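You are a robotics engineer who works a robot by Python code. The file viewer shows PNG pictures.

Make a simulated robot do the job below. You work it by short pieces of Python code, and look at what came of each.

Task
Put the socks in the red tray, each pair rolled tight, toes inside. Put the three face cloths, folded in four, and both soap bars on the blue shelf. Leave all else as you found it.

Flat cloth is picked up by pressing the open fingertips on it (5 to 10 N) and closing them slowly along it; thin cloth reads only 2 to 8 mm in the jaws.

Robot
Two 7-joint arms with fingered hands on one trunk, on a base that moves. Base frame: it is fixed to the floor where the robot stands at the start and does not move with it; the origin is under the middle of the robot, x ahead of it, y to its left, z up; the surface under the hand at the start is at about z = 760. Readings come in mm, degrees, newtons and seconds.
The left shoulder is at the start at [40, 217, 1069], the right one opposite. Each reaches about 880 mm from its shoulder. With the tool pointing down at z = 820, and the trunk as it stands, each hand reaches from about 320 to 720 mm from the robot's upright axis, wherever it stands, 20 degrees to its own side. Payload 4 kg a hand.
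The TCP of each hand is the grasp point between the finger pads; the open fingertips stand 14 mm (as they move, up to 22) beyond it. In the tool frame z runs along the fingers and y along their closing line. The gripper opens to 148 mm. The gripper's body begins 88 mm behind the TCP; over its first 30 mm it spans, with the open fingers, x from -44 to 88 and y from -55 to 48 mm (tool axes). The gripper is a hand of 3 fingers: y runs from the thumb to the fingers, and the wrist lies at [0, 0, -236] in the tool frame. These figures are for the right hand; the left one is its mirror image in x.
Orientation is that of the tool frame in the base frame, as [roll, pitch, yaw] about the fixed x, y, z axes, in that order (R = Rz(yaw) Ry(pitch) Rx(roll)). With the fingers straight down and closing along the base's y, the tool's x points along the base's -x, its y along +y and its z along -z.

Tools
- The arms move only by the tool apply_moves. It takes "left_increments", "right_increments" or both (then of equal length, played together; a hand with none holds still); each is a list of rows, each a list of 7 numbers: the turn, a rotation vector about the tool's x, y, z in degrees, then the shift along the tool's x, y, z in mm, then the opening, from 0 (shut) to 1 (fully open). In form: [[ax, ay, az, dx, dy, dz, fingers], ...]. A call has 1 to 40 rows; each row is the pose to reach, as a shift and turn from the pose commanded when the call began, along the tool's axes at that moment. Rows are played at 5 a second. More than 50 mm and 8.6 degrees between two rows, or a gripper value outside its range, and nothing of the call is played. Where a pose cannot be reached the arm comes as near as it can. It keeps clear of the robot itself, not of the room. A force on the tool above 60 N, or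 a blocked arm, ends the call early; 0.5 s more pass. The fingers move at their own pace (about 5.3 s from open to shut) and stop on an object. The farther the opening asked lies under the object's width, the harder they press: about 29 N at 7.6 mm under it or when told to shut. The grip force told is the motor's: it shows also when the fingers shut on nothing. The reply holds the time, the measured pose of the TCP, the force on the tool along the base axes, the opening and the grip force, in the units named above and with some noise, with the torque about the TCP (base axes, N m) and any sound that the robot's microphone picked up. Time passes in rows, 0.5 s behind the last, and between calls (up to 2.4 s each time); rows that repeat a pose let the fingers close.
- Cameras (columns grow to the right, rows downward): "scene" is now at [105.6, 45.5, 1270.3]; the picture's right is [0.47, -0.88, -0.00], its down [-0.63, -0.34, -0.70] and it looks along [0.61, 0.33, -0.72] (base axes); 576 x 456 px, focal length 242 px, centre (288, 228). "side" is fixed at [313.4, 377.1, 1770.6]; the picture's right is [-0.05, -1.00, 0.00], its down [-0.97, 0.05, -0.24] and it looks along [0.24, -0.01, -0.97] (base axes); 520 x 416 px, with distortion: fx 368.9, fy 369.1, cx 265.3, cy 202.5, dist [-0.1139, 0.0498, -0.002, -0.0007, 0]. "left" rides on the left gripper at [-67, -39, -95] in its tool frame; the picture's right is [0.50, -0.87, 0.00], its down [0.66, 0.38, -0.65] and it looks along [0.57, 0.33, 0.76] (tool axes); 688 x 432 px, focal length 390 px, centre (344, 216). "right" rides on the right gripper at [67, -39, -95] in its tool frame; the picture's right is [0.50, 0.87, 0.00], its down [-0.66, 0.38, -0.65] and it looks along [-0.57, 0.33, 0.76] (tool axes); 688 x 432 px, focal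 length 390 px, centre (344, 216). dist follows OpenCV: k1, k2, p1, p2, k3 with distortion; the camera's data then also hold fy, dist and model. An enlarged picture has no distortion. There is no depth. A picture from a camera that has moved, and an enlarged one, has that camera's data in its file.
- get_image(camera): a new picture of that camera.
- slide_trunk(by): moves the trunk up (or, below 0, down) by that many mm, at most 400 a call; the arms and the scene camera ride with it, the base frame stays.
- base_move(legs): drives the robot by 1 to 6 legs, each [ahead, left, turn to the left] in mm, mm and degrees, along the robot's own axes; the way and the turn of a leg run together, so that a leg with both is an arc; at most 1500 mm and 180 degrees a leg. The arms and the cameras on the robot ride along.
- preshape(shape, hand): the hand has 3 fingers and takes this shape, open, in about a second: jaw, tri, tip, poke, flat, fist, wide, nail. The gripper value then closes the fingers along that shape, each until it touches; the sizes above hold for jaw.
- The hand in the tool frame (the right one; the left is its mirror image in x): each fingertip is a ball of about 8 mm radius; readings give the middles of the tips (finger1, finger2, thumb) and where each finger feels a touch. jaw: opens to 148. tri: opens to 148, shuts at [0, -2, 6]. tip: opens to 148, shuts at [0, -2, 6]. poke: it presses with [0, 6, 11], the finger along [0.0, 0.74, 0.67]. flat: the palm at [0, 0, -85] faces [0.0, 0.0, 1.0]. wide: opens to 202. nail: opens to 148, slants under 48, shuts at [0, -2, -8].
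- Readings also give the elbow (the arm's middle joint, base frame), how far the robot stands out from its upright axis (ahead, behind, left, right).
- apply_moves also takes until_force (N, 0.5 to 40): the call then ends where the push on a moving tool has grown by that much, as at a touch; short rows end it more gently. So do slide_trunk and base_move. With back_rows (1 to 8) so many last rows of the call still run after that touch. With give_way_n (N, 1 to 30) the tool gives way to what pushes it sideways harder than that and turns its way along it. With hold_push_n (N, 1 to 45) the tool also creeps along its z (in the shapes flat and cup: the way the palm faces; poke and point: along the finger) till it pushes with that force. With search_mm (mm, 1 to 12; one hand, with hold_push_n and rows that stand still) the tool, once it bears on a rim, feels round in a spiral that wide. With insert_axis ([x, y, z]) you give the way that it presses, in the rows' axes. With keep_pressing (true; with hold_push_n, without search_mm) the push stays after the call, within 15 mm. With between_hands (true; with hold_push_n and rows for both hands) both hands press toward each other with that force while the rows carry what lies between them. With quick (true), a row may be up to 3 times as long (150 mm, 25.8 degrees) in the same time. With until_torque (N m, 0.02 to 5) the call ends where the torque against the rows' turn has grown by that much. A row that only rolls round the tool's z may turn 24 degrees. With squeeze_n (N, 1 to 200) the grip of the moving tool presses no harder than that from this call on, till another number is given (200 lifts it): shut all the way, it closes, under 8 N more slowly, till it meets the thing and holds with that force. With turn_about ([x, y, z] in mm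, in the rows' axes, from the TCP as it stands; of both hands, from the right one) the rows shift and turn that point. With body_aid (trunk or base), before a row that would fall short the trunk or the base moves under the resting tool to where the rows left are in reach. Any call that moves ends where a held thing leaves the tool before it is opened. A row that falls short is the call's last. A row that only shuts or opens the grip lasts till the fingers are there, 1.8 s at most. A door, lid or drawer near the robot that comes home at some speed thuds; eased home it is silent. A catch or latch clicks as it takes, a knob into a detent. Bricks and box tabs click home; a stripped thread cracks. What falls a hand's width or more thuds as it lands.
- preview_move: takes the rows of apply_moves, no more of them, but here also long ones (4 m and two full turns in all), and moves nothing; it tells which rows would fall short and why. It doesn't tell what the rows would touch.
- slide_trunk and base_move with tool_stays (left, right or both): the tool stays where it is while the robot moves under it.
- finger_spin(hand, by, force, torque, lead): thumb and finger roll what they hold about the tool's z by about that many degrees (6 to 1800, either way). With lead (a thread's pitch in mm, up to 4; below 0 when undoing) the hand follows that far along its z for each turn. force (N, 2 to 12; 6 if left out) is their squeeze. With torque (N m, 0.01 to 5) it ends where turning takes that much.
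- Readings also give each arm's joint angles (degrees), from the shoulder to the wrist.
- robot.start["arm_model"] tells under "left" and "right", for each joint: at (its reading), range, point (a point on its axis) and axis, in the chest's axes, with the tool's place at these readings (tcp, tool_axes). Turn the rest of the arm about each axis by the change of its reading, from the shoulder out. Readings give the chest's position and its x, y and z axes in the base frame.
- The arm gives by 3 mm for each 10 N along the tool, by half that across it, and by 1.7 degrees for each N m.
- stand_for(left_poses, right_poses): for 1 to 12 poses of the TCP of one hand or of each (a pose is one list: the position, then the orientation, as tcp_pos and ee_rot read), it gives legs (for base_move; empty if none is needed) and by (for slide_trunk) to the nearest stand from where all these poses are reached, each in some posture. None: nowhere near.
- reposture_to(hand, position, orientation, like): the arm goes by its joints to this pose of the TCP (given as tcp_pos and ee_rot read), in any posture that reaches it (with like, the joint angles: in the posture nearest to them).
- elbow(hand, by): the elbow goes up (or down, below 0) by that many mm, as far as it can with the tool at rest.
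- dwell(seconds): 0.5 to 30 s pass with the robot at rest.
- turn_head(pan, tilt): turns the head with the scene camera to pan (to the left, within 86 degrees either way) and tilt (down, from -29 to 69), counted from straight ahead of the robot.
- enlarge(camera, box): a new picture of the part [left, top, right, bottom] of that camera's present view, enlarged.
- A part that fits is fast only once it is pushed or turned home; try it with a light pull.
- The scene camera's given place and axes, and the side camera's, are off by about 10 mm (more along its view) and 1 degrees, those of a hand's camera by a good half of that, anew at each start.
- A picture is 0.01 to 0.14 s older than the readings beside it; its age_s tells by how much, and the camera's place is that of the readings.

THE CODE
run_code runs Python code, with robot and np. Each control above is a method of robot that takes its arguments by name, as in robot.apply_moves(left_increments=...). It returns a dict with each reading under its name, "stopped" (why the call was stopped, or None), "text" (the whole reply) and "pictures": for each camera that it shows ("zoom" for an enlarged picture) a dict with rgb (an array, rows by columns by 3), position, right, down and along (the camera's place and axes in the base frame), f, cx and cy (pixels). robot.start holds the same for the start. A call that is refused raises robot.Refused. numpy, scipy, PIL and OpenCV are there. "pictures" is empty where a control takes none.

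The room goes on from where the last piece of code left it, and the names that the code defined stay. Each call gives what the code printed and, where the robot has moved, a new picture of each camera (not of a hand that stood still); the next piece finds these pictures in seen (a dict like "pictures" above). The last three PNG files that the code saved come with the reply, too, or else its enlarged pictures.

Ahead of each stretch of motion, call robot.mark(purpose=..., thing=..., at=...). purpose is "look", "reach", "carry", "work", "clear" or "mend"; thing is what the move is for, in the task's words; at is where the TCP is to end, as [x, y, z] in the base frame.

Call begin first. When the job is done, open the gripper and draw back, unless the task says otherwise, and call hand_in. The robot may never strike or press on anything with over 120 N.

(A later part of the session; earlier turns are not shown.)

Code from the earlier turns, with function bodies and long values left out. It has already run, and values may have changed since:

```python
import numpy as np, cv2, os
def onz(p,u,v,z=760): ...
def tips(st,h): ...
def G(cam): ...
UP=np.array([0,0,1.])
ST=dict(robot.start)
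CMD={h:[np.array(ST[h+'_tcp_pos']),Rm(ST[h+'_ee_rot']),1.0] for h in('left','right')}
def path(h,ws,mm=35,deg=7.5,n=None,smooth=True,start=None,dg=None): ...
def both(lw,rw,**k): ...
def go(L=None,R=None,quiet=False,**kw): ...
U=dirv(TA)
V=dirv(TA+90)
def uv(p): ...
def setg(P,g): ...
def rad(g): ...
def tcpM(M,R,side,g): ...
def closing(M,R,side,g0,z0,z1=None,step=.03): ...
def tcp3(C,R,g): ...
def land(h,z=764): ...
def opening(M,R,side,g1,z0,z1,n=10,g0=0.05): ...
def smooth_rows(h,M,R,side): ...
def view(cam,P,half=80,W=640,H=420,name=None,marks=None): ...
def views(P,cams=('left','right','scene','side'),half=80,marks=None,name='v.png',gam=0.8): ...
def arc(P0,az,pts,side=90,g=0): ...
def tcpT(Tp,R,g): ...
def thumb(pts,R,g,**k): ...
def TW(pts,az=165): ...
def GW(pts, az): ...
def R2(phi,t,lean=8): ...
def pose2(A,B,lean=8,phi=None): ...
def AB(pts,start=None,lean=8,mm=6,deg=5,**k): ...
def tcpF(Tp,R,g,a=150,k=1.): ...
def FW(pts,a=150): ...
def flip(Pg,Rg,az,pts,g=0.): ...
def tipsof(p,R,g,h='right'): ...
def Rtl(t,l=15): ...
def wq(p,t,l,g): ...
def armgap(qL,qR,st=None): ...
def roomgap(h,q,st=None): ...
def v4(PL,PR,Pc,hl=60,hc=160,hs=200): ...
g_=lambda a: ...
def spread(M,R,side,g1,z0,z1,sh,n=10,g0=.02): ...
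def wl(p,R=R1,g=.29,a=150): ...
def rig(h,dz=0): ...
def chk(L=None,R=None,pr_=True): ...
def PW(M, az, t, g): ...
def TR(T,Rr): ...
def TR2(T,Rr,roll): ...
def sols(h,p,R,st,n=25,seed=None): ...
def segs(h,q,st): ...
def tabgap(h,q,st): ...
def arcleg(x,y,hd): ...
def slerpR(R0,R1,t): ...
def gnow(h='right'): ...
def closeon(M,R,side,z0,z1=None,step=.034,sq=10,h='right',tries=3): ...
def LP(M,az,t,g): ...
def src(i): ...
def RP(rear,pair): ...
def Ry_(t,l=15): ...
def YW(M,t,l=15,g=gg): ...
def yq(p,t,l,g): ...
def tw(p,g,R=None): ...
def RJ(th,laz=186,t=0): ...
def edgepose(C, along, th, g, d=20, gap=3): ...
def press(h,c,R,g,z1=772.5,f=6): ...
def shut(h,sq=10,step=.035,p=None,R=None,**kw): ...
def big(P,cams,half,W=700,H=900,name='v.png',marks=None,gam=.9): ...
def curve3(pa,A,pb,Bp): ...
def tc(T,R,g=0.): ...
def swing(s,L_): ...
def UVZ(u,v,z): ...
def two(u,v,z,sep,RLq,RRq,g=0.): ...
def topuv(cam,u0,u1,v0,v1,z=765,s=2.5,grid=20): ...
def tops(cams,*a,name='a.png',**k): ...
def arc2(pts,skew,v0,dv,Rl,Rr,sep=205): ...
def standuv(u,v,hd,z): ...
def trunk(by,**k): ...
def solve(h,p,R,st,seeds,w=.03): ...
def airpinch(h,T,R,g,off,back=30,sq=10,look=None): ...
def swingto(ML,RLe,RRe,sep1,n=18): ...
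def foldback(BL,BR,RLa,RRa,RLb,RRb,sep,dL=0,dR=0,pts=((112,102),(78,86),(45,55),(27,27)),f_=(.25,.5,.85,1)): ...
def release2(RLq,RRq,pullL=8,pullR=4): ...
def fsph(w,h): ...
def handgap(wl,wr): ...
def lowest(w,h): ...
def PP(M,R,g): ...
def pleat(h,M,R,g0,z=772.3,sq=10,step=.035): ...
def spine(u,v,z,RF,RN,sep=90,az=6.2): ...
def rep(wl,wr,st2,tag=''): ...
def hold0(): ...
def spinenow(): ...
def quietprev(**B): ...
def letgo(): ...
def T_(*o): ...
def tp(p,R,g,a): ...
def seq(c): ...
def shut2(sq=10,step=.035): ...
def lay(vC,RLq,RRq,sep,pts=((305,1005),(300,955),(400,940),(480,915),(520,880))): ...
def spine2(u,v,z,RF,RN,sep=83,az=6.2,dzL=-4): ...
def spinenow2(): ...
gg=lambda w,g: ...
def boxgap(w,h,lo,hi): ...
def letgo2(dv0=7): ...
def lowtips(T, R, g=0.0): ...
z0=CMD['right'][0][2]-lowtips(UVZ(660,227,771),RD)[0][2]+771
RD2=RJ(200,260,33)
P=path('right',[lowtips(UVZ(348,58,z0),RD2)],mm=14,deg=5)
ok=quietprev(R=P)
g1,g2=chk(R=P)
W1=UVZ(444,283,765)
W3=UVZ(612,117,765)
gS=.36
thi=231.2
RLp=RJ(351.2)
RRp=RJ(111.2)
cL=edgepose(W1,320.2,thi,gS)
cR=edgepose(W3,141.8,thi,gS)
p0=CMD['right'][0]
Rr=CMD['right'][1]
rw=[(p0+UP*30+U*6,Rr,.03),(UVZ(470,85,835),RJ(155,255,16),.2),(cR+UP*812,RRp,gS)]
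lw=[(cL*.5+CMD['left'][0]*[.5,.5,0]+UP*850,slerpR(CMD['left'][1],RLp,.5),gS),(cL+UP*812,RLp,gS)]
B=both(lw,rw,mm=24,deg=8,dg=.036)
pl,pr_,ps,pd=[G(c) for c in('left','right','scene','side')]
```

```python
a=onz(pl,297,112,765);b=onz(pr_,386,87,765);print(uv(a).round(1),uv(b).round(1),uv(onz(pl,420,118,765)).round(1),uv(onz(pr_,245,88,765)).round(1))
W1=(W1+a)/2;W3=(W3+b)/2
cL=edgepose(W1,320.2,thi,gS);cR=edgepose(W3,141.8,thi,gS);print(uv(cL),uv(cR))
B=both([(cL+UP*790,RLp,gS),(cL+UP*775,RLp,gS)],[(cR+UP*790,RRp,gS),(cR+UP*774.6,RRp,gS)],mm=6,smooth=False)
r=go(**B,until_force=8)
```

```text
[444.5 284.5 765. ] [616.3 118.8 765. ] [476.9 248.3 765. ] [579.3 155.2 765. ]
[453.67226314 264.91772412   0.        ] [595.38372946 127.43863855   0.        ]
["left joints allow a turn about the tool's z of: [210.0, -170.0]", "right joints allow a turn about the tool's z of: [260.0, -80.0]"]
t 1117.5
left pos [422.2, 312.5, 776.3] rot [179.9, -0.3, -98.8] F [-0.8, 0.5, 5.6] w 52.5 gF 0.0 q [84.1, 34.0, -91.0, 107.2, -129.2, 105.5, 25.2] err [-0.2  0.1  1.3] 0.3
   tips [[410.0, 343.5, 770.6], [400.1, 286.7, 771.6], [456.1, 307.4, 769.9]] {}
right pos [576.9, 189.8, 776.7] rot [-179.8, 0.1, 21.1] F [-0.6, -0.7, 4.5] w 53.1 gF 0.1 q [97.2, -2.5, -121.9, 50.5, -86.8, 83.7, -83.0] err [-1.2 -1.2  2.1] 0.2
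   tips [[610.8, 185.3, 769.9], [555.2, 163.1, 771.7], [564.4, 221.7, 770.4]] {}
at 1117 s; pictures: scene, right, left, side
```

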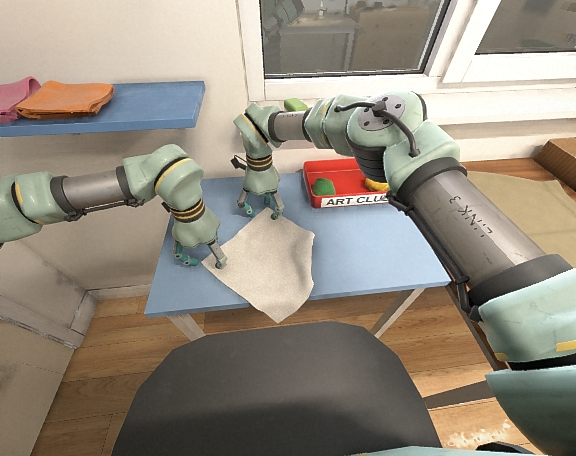

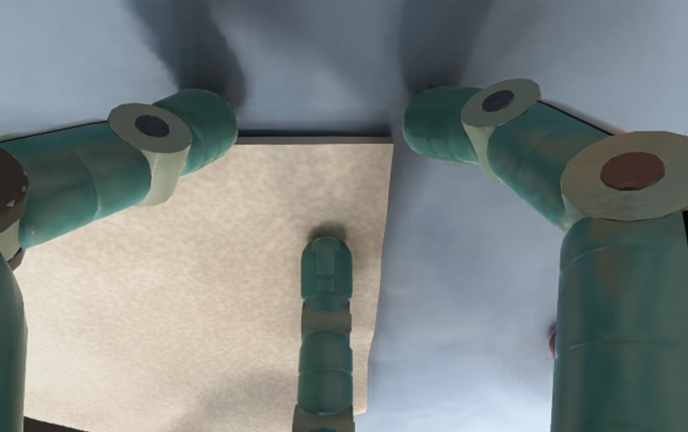

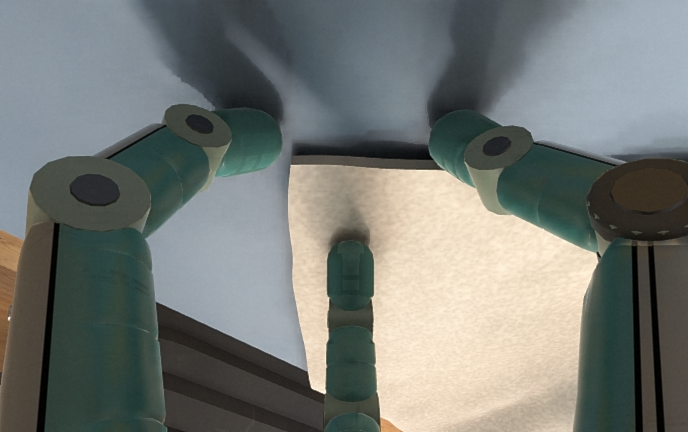

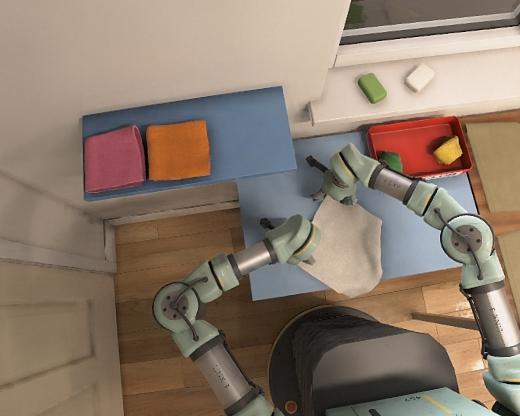

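```python
robot.mark(purpose='work',thing='white face cloth',at=[float(x) for x in CMD['right'][0]])
r=shut2()
print(np.linalg.norm(tips(ST,'left').mean(0)-tips(ST,'right').mean(0)))
```

```text
left pos [422.6, 312.8, 774.8] rot [-179.9, -0.1, -98.8] F [1.3, -0.1, 3.0] w 16.8 gF 10.4 q [84.1, 34.0, -91.2, 107.3, -129.6, 105.4, 25.5] err [ 0.2  0.4 -0.2] 0.1
   tips [[418.1, 322.3, 772.3], [415.8, 304.4, 772.1], [435.7, 310.9, 770.8]] {}
right pos [577.1, 190.2, 775.7] rot [-179.7, 0.0, 21.1] F [-0.8, -0.4, 3.4] w 14.5 gF 10.4 q [97.2, -2.4, -121.9, 50.8, -86.8, 83.5, -82.8] err [-1.  -0.8  1.1] 0.3
   tips [[587.0, 190.0, 771.7], [570.0, 183.3, 773.1], [572.3, 202.7, 770.7]] {}
194.95666677194654
at 1122 s; pictures: scene, right, left, side
```

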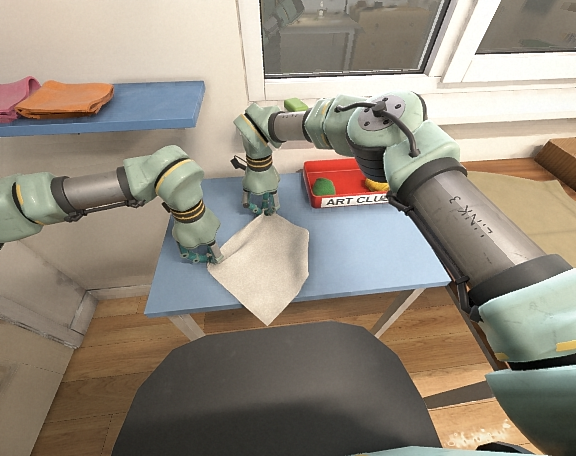

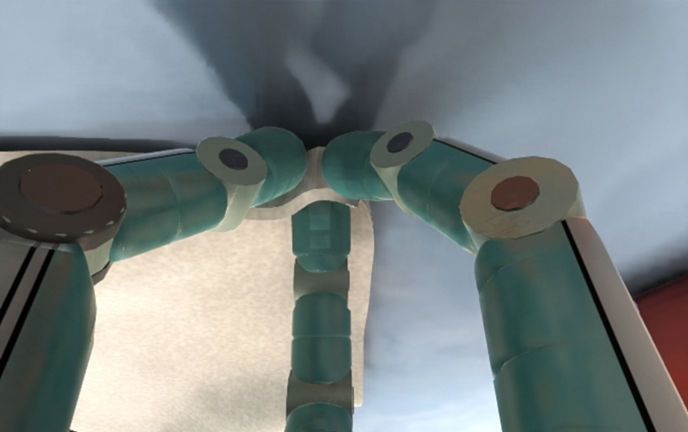

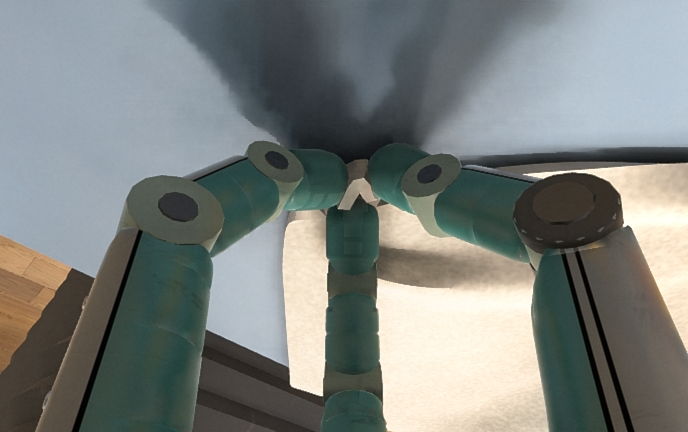

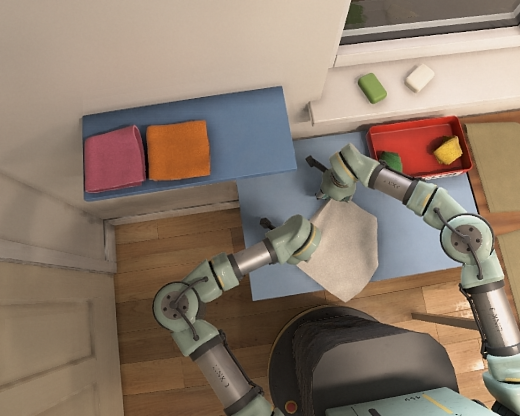

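```python
RLq=RJ(306,100,15);RRq=RJ(66,272,15);vC=35
B=swingto(UVZ(303,vC,1002),RLq,RRq,199,n=16)
# rise first, so the cloth is lifted and not pushed
for k in range(16):
    s=(k+1)/16;dz=70*np.sin(np.pi*s)*(1-s*.5)
    for P in(B['L'],B['R']): P[k][0]=P[k][0]+UP*dz*.8
ok=quietprev(**B);print(ok);g1,g2=chk(**B)
if ok=='ok' and g1>30 and g2>25:
    robot.mark(purpose='work',thing='white face cloth',at=[float(x) for x in B['R'][-1][0]])
    r=go(**B)
```

```text
sep 195.0
ok
arms (68, 'wrist', 'wrist', 0) room (53, 'wrist2', 'shelf', 'left', 0) qL [ 103.   22.  -67.  126. -105.  110.   13.] qR [ 140.   56. -113.  132.  -79.   87.  -16.]
["left joints allow a turn about the tool's z of: [180.0, -180.0]", "right joints allow a turn about the tool's z of: [200.0, -150.0]"]
t 1126.4
left pos [286.2, 168.3, 1005.8] rot [-166.7, -6.8, -144.6] F [-0.2, -0.1, -0.1] w 15.9 gF 10.6 q [103.4, 22.6, -67.6, 126.4, -104.1, 109.5, 13.8] err [-0.3  0.7 -0.5] 0.4
   tips [[288.2, 176.2, 1000.4], [276.4, 166.2, 1002.9], [294.2, 157.1, 1004.9]] {}
right pos [306.8, -33.0, 1006.3] rot [-166.3, 6.7, -23.1] F [0.5, -0.7, 0.2] w 12.8 gF 10.3 q [140.9, 56.6, -113.5, 132.9, -78.0, 86.8, -16.3] err [-1.4 -0.4 -0. ] 0.3
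   tips [[313.0, -38.0, 1000.8], [297.1, -33.2, 1002.3], [312.2, -19.8, 1004.5]] {}
at 1127 s; pictures: scene, right, left, side
```

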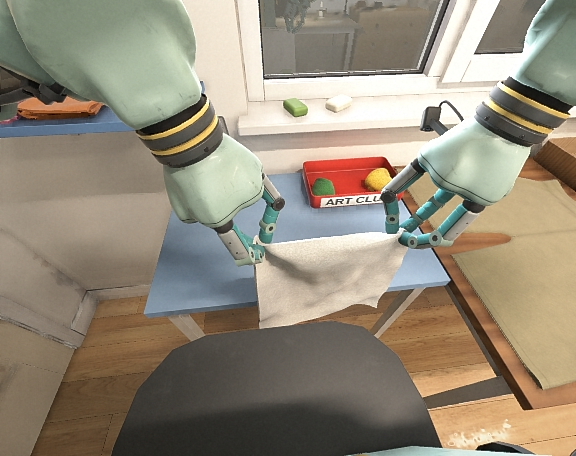

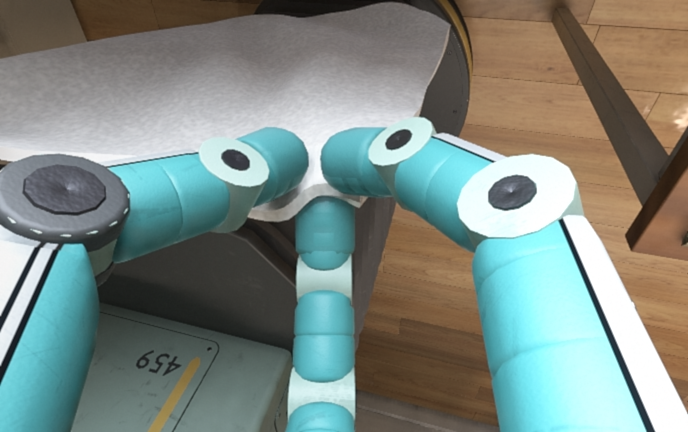

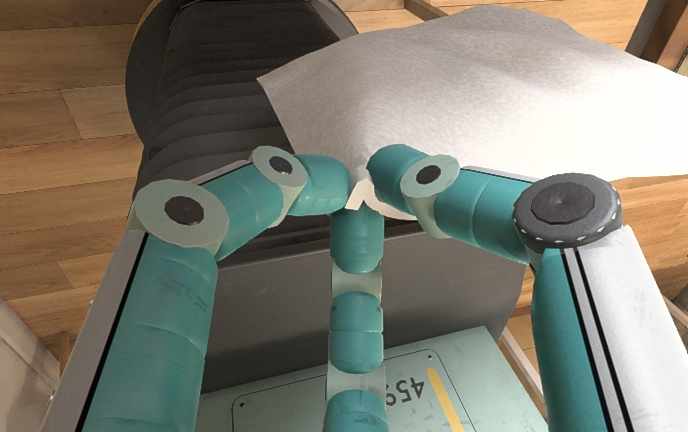

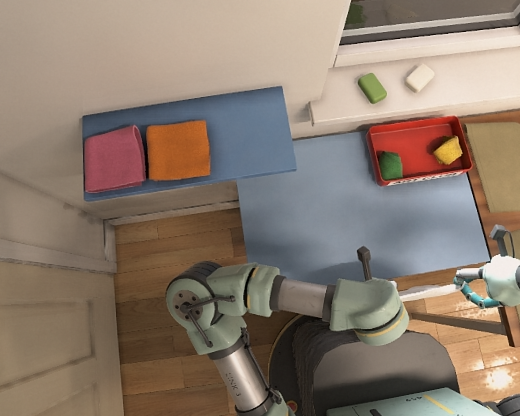

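```python
RL1=RJ(306,135,22);RR1=RJ(66,243,22)
pts=((300,955),(400,940),(480,915),(520,880));ks=(0,.4,.8,1)
w=[two(u,vC,z,200,slerpR(RLq,RL1,k),slerpR(RRq,RR1,k)) for (u,z),k in zip(pts,ks)]
B=both([a for a,b in w],[b for a,b in w],mm=20)
ok=quietprev(**B);print(ok);g1,g2=chk(**B)
if ok=='ok' and g1>30 and g2>25:
    robot.mark(purpose='work',thing='white face cloth',at=[float(x) for x in B['R'][-1][0]])
    r=go(**B)
    tops(('scene','side'),320,560,-130,190)
```

```text
ok
arms (155, 'palm', 'palm', 0) room (48, 'cam', 'shelf', 'left', 13) qL [  91.   25.  -84.  101. -124.   91.  -10.] qR [ 114.   45. -119.  103.  -90.   63.  -27.]
["left joints allow a turn about the tool's z of: [170.0, -210.0]", "right joints allow a turn about the tool's z of: [200.0, -140.0]"]
t 1130.8
left pos [501.1, 192.0, 883.0] rot [-158.6, 3.2, -143.3] F [-0.1, 0.2, 0.8] w 15.9 gF 9.7 q [90.9, 24.6, -83.6, 101.6, -125.0, 91.8, -9.5] err [-0.1  0.4 -1.2] 0.4
   tips [[504.1, 199.9, 878.1], [492.2, 189.6, 878.1], [509.3, 181.0, 884.1]] {}
right pos [521.7, -10.5, 883.3] rot [-157.9, -0.9, -24.6] F [0.1, -0.6, 0.2] w 12.5 gF 9.6 q [114.7, 46.5, -118.7, 104.7, -91.1, 63.4, -25.5] err [-1.5 -0.5 -0.9] 0.5
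   tips [[528.7, -15.3, 878.6], [512.9, -10.0, 877.7], [527.7, 2.5, 883.6]] {}
at 1131 s; pictures: scene, right, left, side, a.png
```

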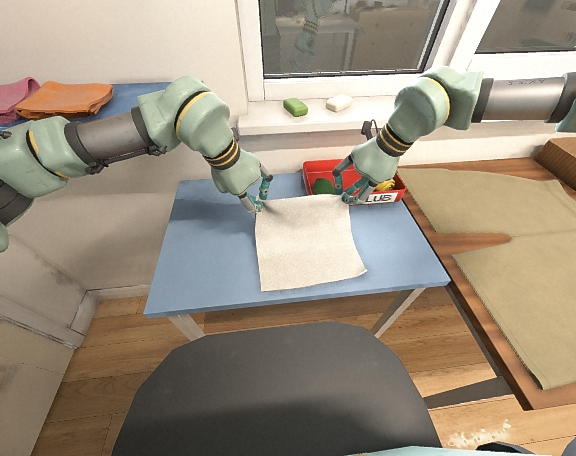

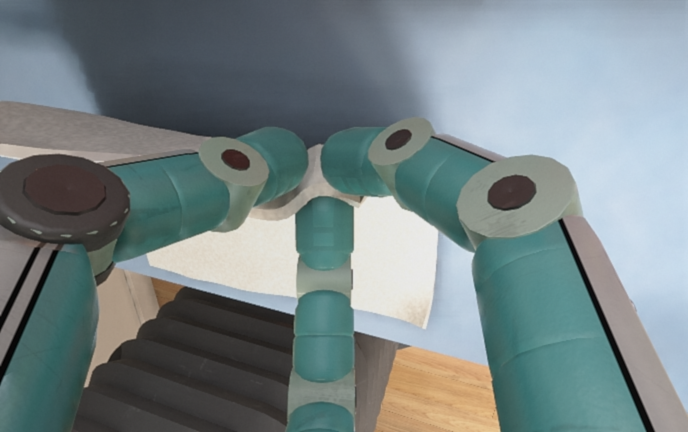

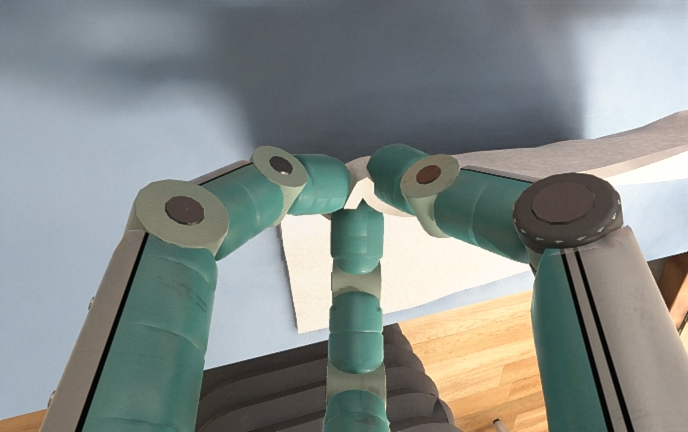

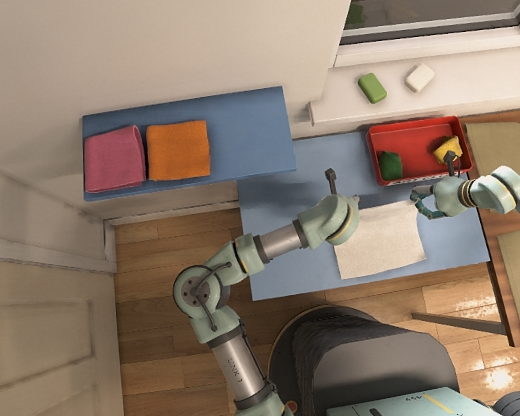

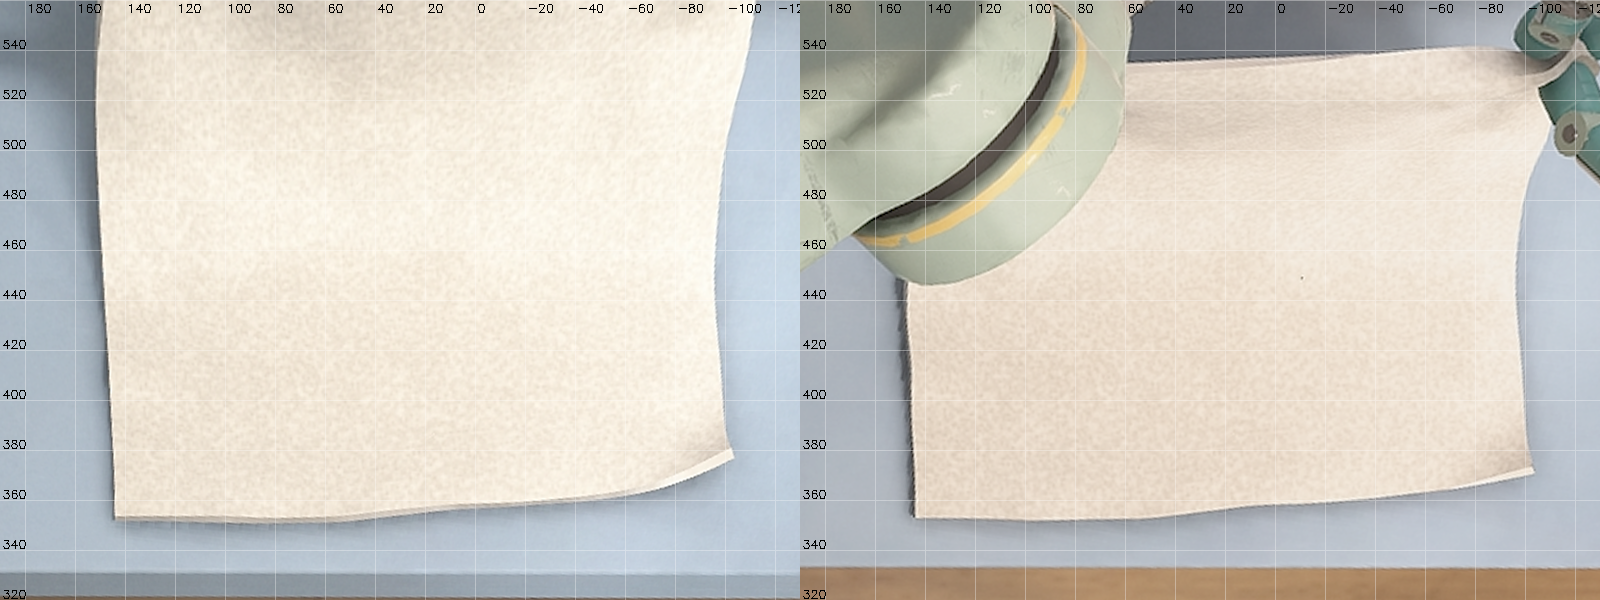

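```python
RL2=RJ(309,135,24);RR2=RJ(69,243,24)
BL=(351,144);BR=(365.5,-102)
lw,rw=foldback(BL,BR,RL1,RR1,RL2,RR2,200,-4,-4,pts=((118,108),(80,90),(45,57),(27,27)))
B=both(lw,rw,mm=16,smooth=False)
ok=quietprev(**B);print(ok);g1,g2=chk(**B)
if ok=='ok' and g1>30 and g2>25:
    robot.mark(purpose='work',thing='white face cloth',at=[float(x) for x in B['R'][-1][0]])
    r=go(**B)
    tops(('scene','side'),320,560,-130,190)
```

```text
ok
arms (166, 'palm', 'palm', 0) room (53, 'cam', 'shelf', 'left', 0) qL [  79.   26.  -90.  132. -149.   95.   21.] qR [ 108.   60. -126.  133. -120.   54.   -1.]
["left joints allow a turn about the tool's z of: [270.0, -170.0]", "right joints allow a turn about the tool's z of: [190.0, -180.0]"]
t 1134.0
left pos [358.0, 164.0, 792.2] rot [-156.3, 2.3, -140.5] F [-0.2, 0.3, 1.1] w 15.9 gF 9.9 q [79.4, 25.7, -90.5, 132.2, -148.9, 94.6, 22.3] err [-0.6  0.7 -0.9] 0.2
   tips [[360.6, 171.8, 787.0], [349.3, 161.0, 787.3], [366.7, 153.5, 793.8]] {}
right pos [390.7, -36.8, 792.8] rot [-156.1, -2.3, -21.6] F [0.1, 0.2, 0.3] w 12.5 gF 9.9 q [106.2, 61.0, -123.3, 133.7, -120.6, 55.9, -1.8] err [-1.7  0.  -0.3] 0.2
   tips [[398.1, -41.2, 788.3], [382.1, -36.6, 786.9], [395.9, -23.5, 793.6]] {}
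at 1134 s; pictures: scene, right, left, side, a.png
```

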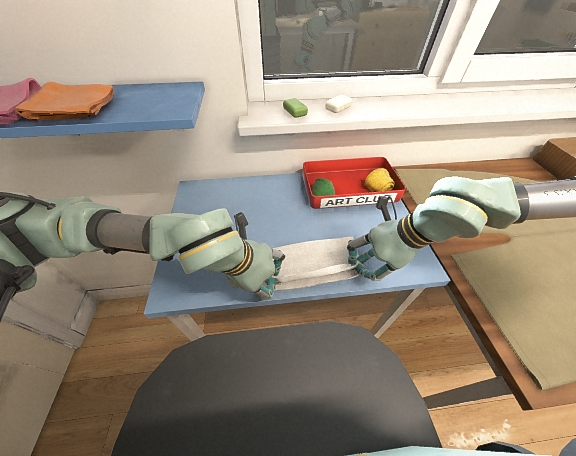

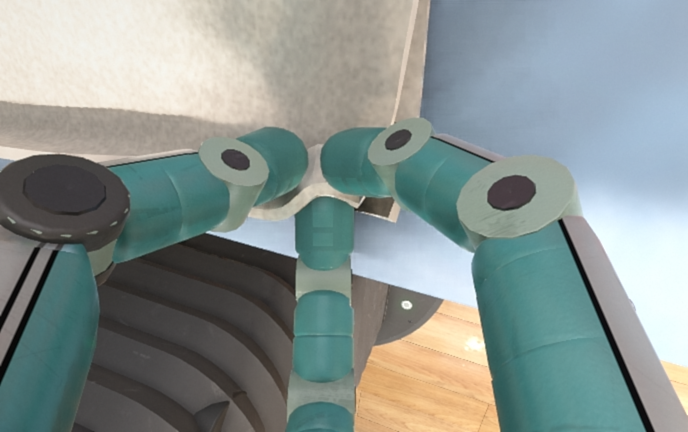

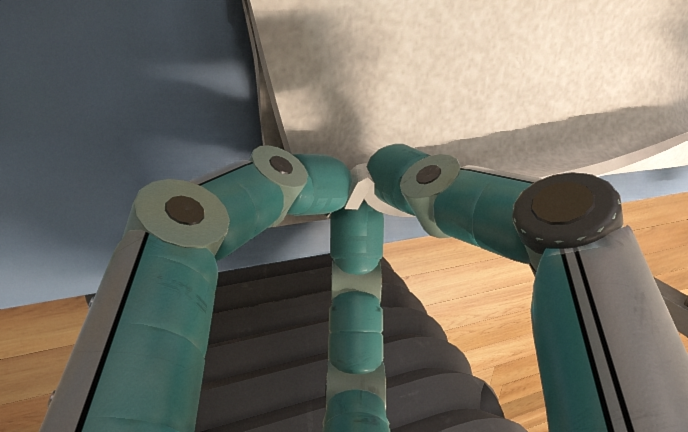

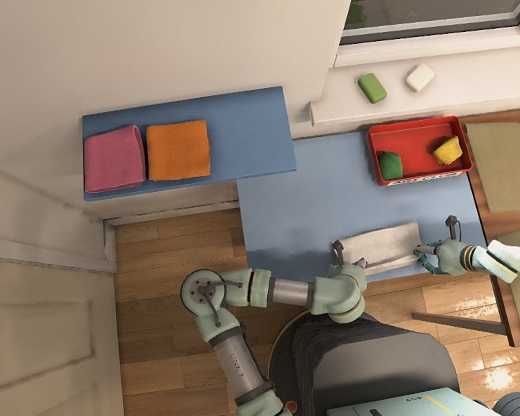

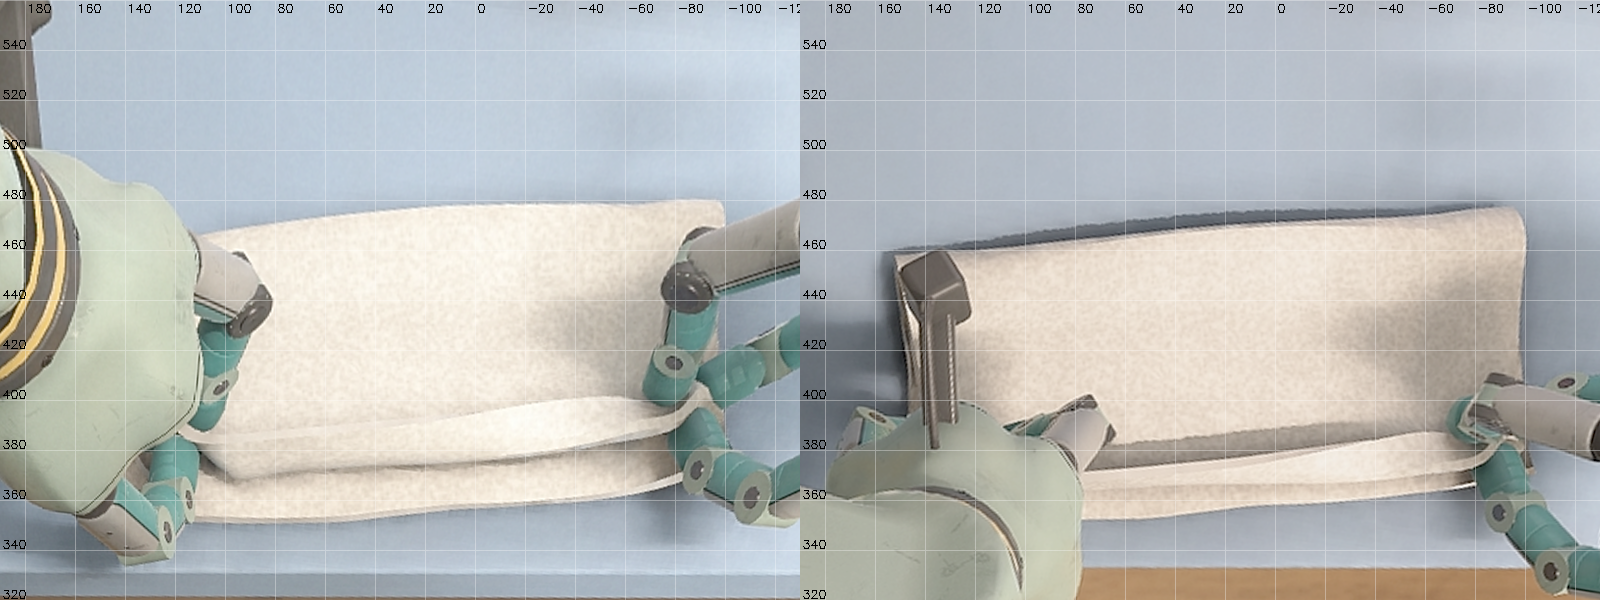

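```python
BLa=np.array(BL,float);BRa=np.array(BR,float);l_=(BLa-BRa)/np.linalg.norm(BLa-BRa);f_=np.array([l_[1],-l_[0]]);C_=(BLa+BRa)/2
def sh(s,h,sep=200,dL=0,dR=0,Rl=None,Rr=None):
    a=C_+l_*sep/2+f_*(s+dL);b=C_-l_*sep/2+f_*(s+dR)
    return tc(UVZ(a[0],a[1],762+h),RL2 if Rl is None else Rl),tc(UVZ(b[0],b[1],762+h),RR2 if Rr is None else Rr)
w=[sh(*x) for x in((55,72),(110,104),(152,100),(158,80),(122,74),(86,61),(56,43),(31,27))]
B=both([a for a,b in w],[b for a,b in w],mm=17)
ok=quietprev(**B);print(ok,len(B['L']));g1,g2=chk(**B)
if ok=='ok' and g1>30 and g2>25:
    robot.mark(purpose='mend',thing='white face cloth',at=[float(x) for x in B['R'][-1][0]])
    r=go(**B)
    tops(('scene','side'),320,560,-130,190)
```

```text
ok 19
arms (171, 'palm', 'palm', 0) room (57, 'cam', 'shelf', 'left', 9) qL [  79.   26.  -90.  130. -148.   94.   20.] qR [ 105.   60. -122.  131. -119.   56.   -4.]
["left joints allow a turn about the tool's z of: [270.0, -170.0]", "right joints allow a turn about the tool's z of: [190.0, -180.0]"]
t 1138.2
left pos [365.5, 165.1, 792.8] rot [-156.1, 2.6, -140.6] F [0.0, 0.3, 0.5] w 15.9 gF 10.0 q [79.8, 25.9, -90.1, 131.1, -148.1, 94.1, 21.1] err [-1.   0.5 -0.3] 0.2
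   tips [[368.2, 172.9, 787.6], [356.8, 162.1, 787.8], [374.2, 154.5, 794.5]] {}
right pos [398.4, -35.1, 792.9] rot [-156.1, -2.3, -21.6] F [0.0, 0.2, 0.9] w 12.5 gF 10.6 q [106.6, 60.2, -123.2, 132.3, -119.1, 55.5, -2.8] err [-1.9  0.4 -0.2] 0.2
   tips [[405.8, -39.5, 788.4], [389.8, -34.9, 787.0], [403.6, -21.8, 793.7]] {}
at 1138 s; pictures: scene, right, left, side, a.png
```

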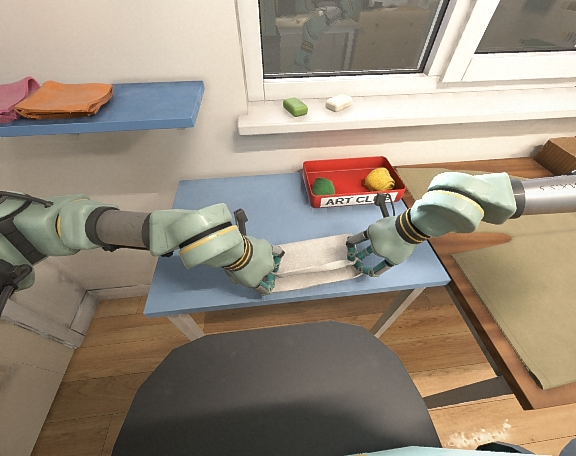

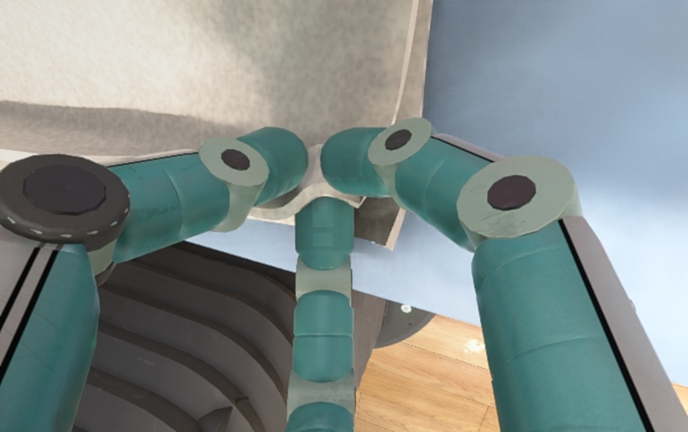

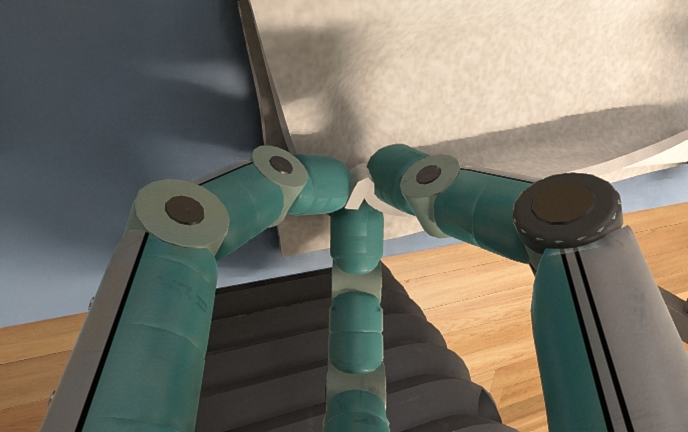

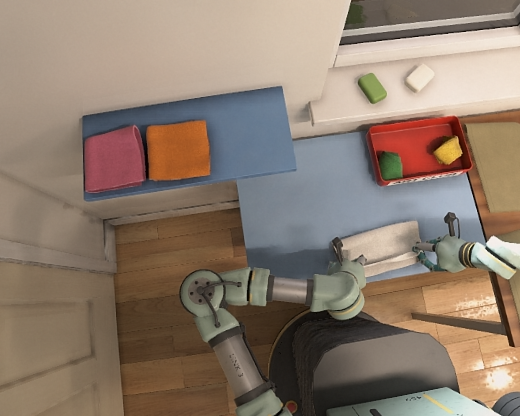

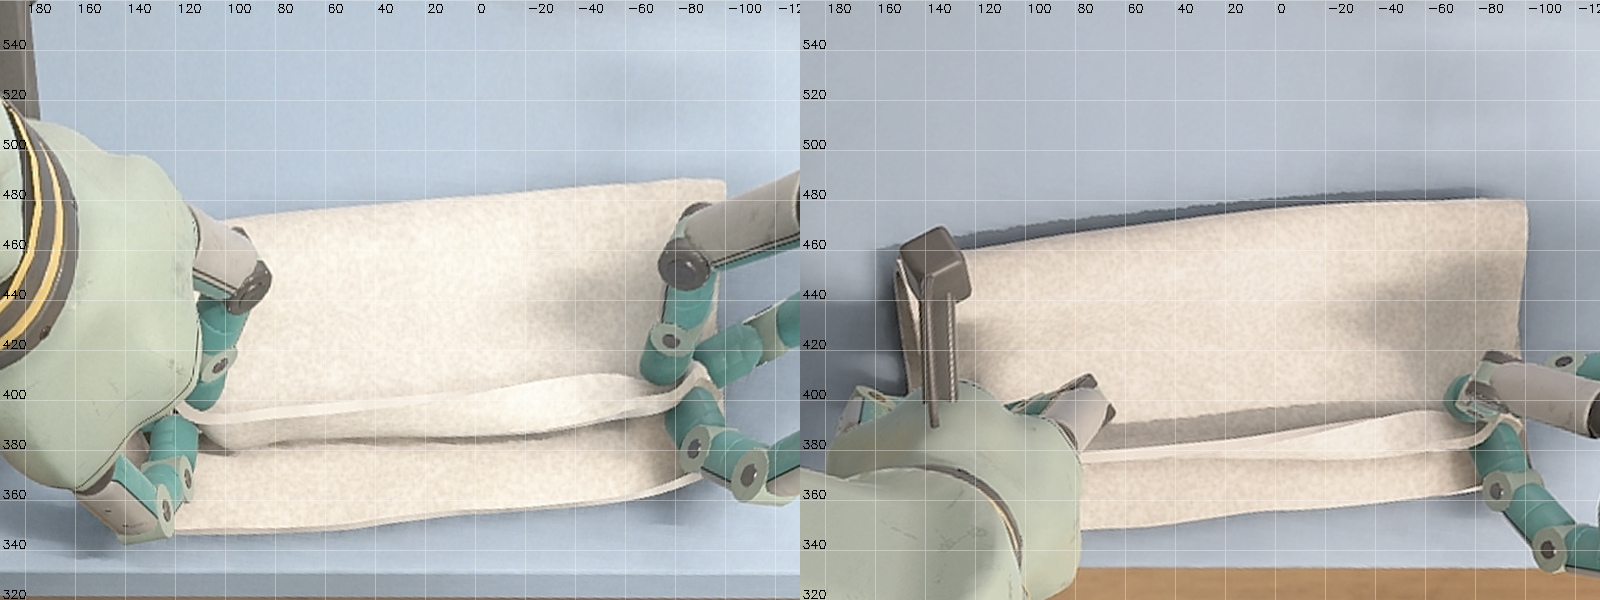

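```python
pl=CMD['left'][0].copy();pr=CMD['right'][0].copy()
lw=[(pl-UP*2,RL2,.10),(pl-U*4+UP*2,RL2,.22),(pl-U*38+V*12+UP*14,RL2,.3),(pl-U*42+V*25+UP*60,RL2,.36)]
rw=[(pr-UP*2,RR2,.10),(pr-U*4+UP*2,RR2,.22),(pr-U*38-V*12+UP*14,RR2,.3),(pr-U*40-V*10+UP*60,RR2,.36)]
B=both(lw,rw,mm=12,deg=6,dg=.036)
ok=quietprev(**B);print(ok,len(B['L']));g1,g2=chk(**B)
lo=min([lowest(w,'left') for w in B['L']]+[lowest(w,'right') for w in B['R']]);print(lo)
if ok=='ok' and lo>768:
    robot.mark(purpose='clear',thing='white face cloth',at=[float(x) for x in B['R'][-1][0]])
    r=go(**B)
    tops(('scene','side'),320,560,-130,190)
```

```text
ok 13
arms (171, 'palm', 'palm', 0) room (80, 'palm', 'table', 'left', 1) qL [  86.   29.  -84.  141. -141.  100.   25.] qR [ 117.   66. -121.  140. -112.   64.   -7.]
774.1
["left joints allow a turn about the tool's z of: [280.0, -170.0]", "right joints allow a turn about the tool's z of: [180.0, -170.0]"]
t 1141.3
left pos [320.8, 186.0, 852.2] rot [-156.1, 2.6, -140.6] F [-0.5, 0.5, 0.1] w 51.6 gF 0.1 q [86.3, 28.4, -84.3, 142.3, -141.8, 101.2, 25.4] err [-1.3  1.1 -0.9] 0.2
   tips [[335.4, 216.6, 841.2], [289.5, 178.1, 838.6], [342.1, 160.1, 860.6]] {}
right pos [359.1, -50.0, 852.4] rot [-156.1, -2.2, -21.7] F [-0.4, -0.1, 0.1] w 51.3 gF 0.0 q [117.5, 66.8, -121.7, 140.8, -112.4, 64.2, -6.6] err [-2.5 -0.2 -0.7] 0.3
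   tips [[382.1, -74.1, 840.9], [327.4, -51.5, 838.7], [370.9, -18.3, 860.9]] {}
at 1141 s; pictures: scene, right, left, side, a.png
```

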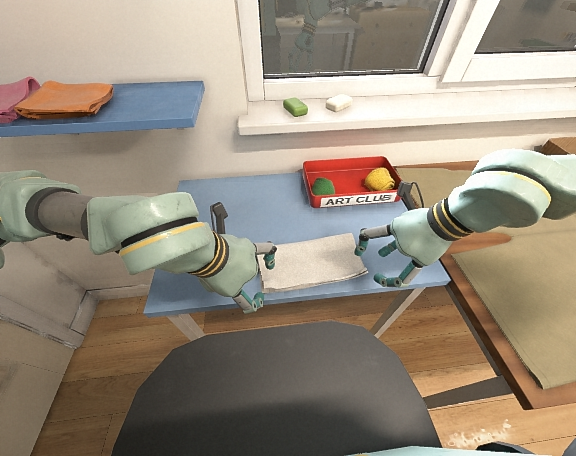

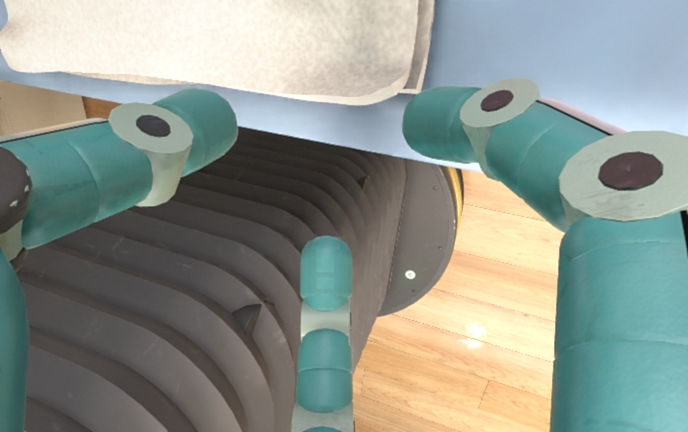

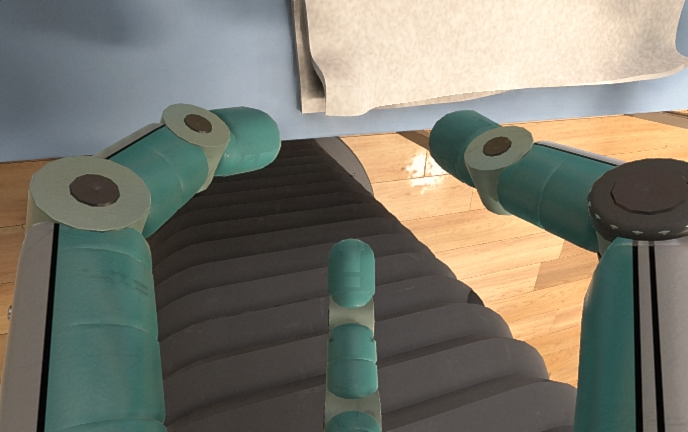

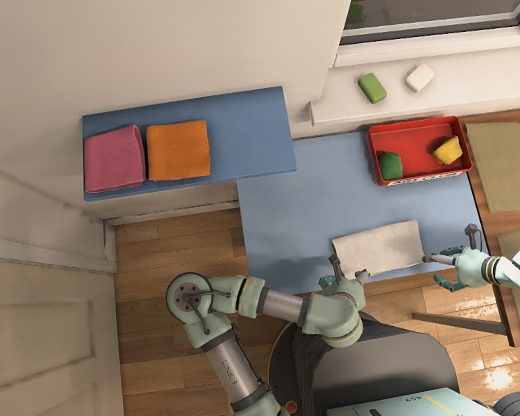

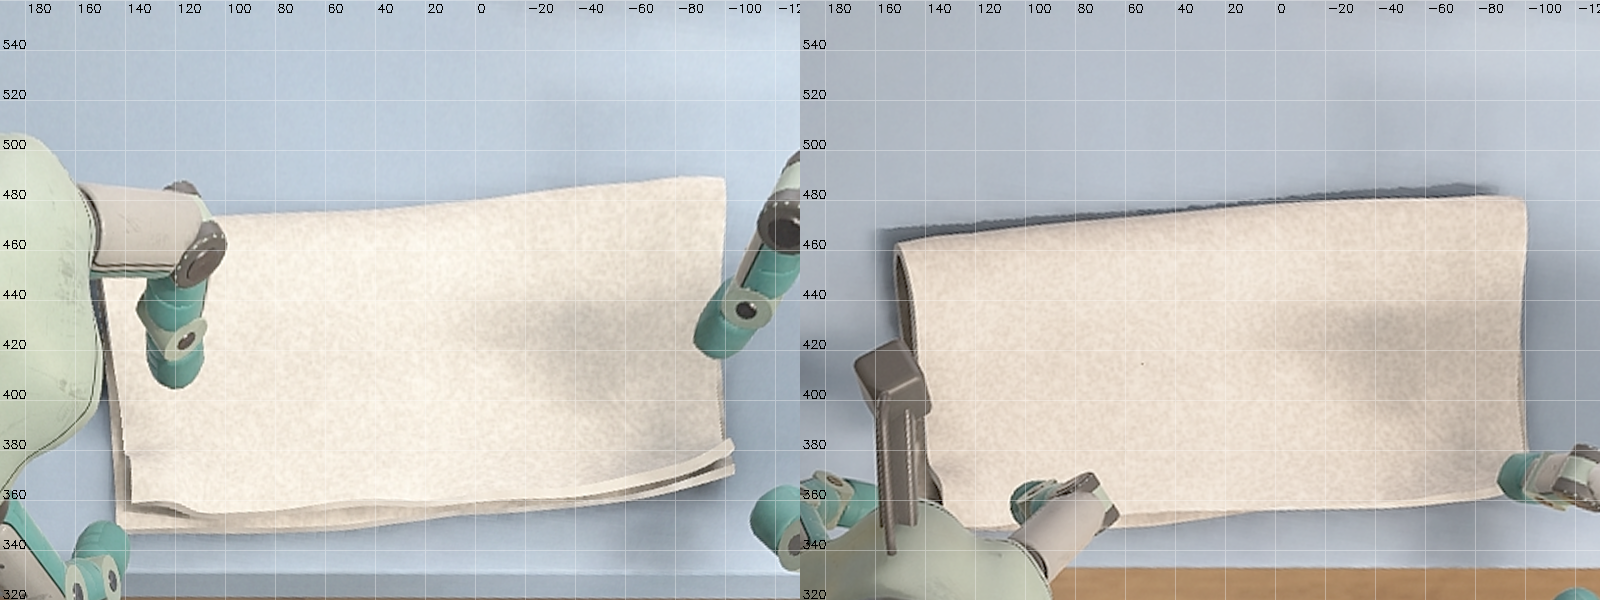

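```python
azf=10.4;gS=.36
MN=UVZ(372,20.7,0);RN0=RJ(azf+180);RF0=RJ(azf+30)
a=PP(MN+UP*792,RN0,gS);p0=CMD['right'][0]
rw=[(p0*.6+a[0]*.4+UP*10,RJ(115,243,15),gS),(p0*.2+a[0]*.8+UP*8,RJ(160,245,6),gS),(a[0],RN0,gS)]
lw=[(UVZ(385,165,856),RJ(340,135,19),gS),(UVZ(425,168,856),RJ(10,130,13),gS),(UVZ(465,163,850),RJ(azf+30,130,8),gS)]
B=both(lw,rw,mm=16,deg=8.2)
ok=quietprev(**B);print(len(B['R']),ok);g1,g2=chk(**B);print(min(lowest(w,'right') for w in B['R']))
if g1>30 and g2>30 and ok=='ok':
    robot.mark(purpose='reach',thing='white face cloth',at=[float(x) for x in PP(MN+UP*770,RN0,gS)[0]])
    r=go(**B,quiet=True)
    press('right',PP(MN+UP*770,RN0,gS)[0],RN0,gS,z1=774,f=5)
```

```text
16 ok
arms (53, 'wrist', 'wrist2', 15) room (73, 'wrist2', 'shelf', 'left', 15) qL [  81.   22.  -74.  104. -139.  120.   73.] qR [ 116.   21. -130.  127. -102.   62. -106.]
783.5
STOPPED stopped in row 5 (right hand): the force on the tool changed by as much as was asked; the commanded pose now lies on the row's line, as far along as the tool got off: [('right', array([-1.4,  1.4,  7.9]), np.float64(0.3))]
right pos [349.2, 59.0, 781.9] rot [179.8, -0.1, 100.2] F [-0.6, -0.1, 1.9] w 51.9 gF 0.1 q [113.2, 22.4, -128.6, 127.8, -107.2, 63.6, -103.3] err [-0.1 -0.   0.6] 0.0
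   tips [[361.5, 91.5, 776.1], [371.3, 33.1, 775.7], [315.4, 52.5, 775.9]] {}
at 1147 s; pictures: scene, right, left, side
```

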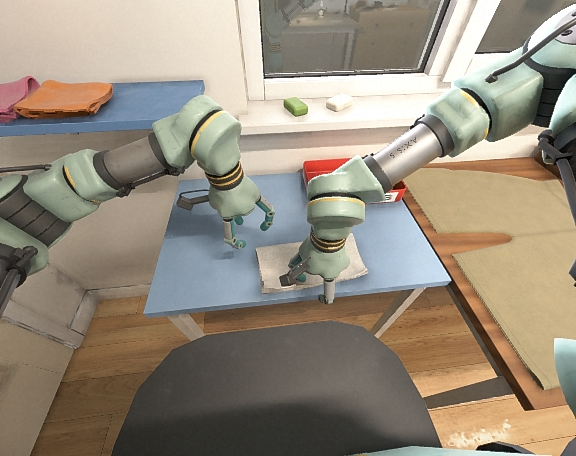

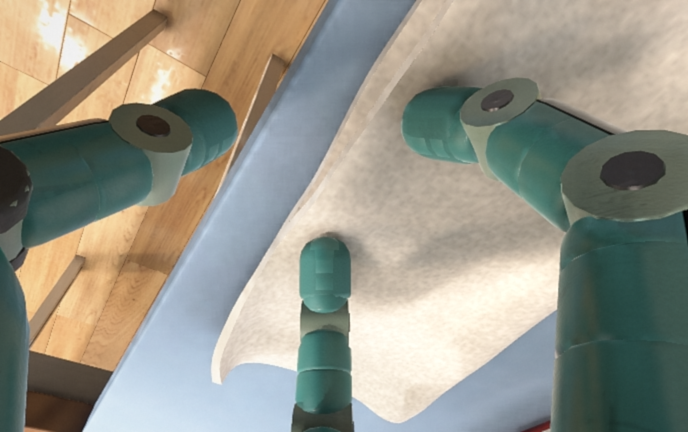

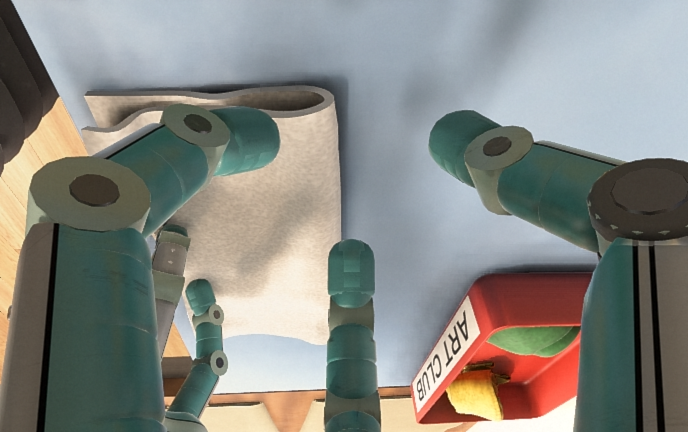

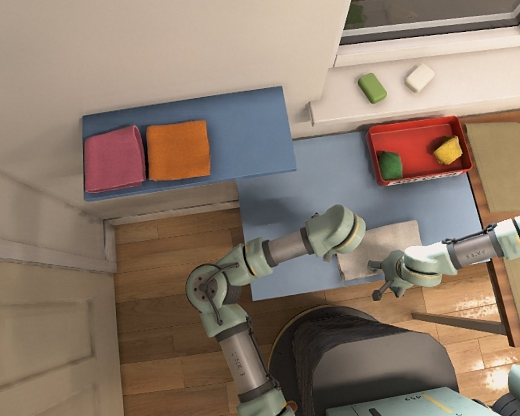

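```python
robot.mark(purpose='work',thing='white face cloth',at=[float(x) for x in PP(MN+UP*772,RN0,.08)[0]])
r=pleat('right',MN,RN0,gS)
views(UVZ(372,20,775),cams=('right','left','scene','side'),half=70)
```

```text
right pos [360.2, 59.4, 779.5] rot [179.8, -0.2, 100.2] F [-0.4, 0.5, 4.3] w 14.5 gF 10.4 q [112.7, 22.6, -128.9, 125.5, -106.2, 63.3, -105.9] err [-0.5 -0.1  1.2] 0.3
   tips [[363.6, 72.9, 774.7], [368.3, 48.0, 775.6], [350.2, 57.9, 775.6]] {}
at 1151 s; pictures: scene, right, side, v.png
```

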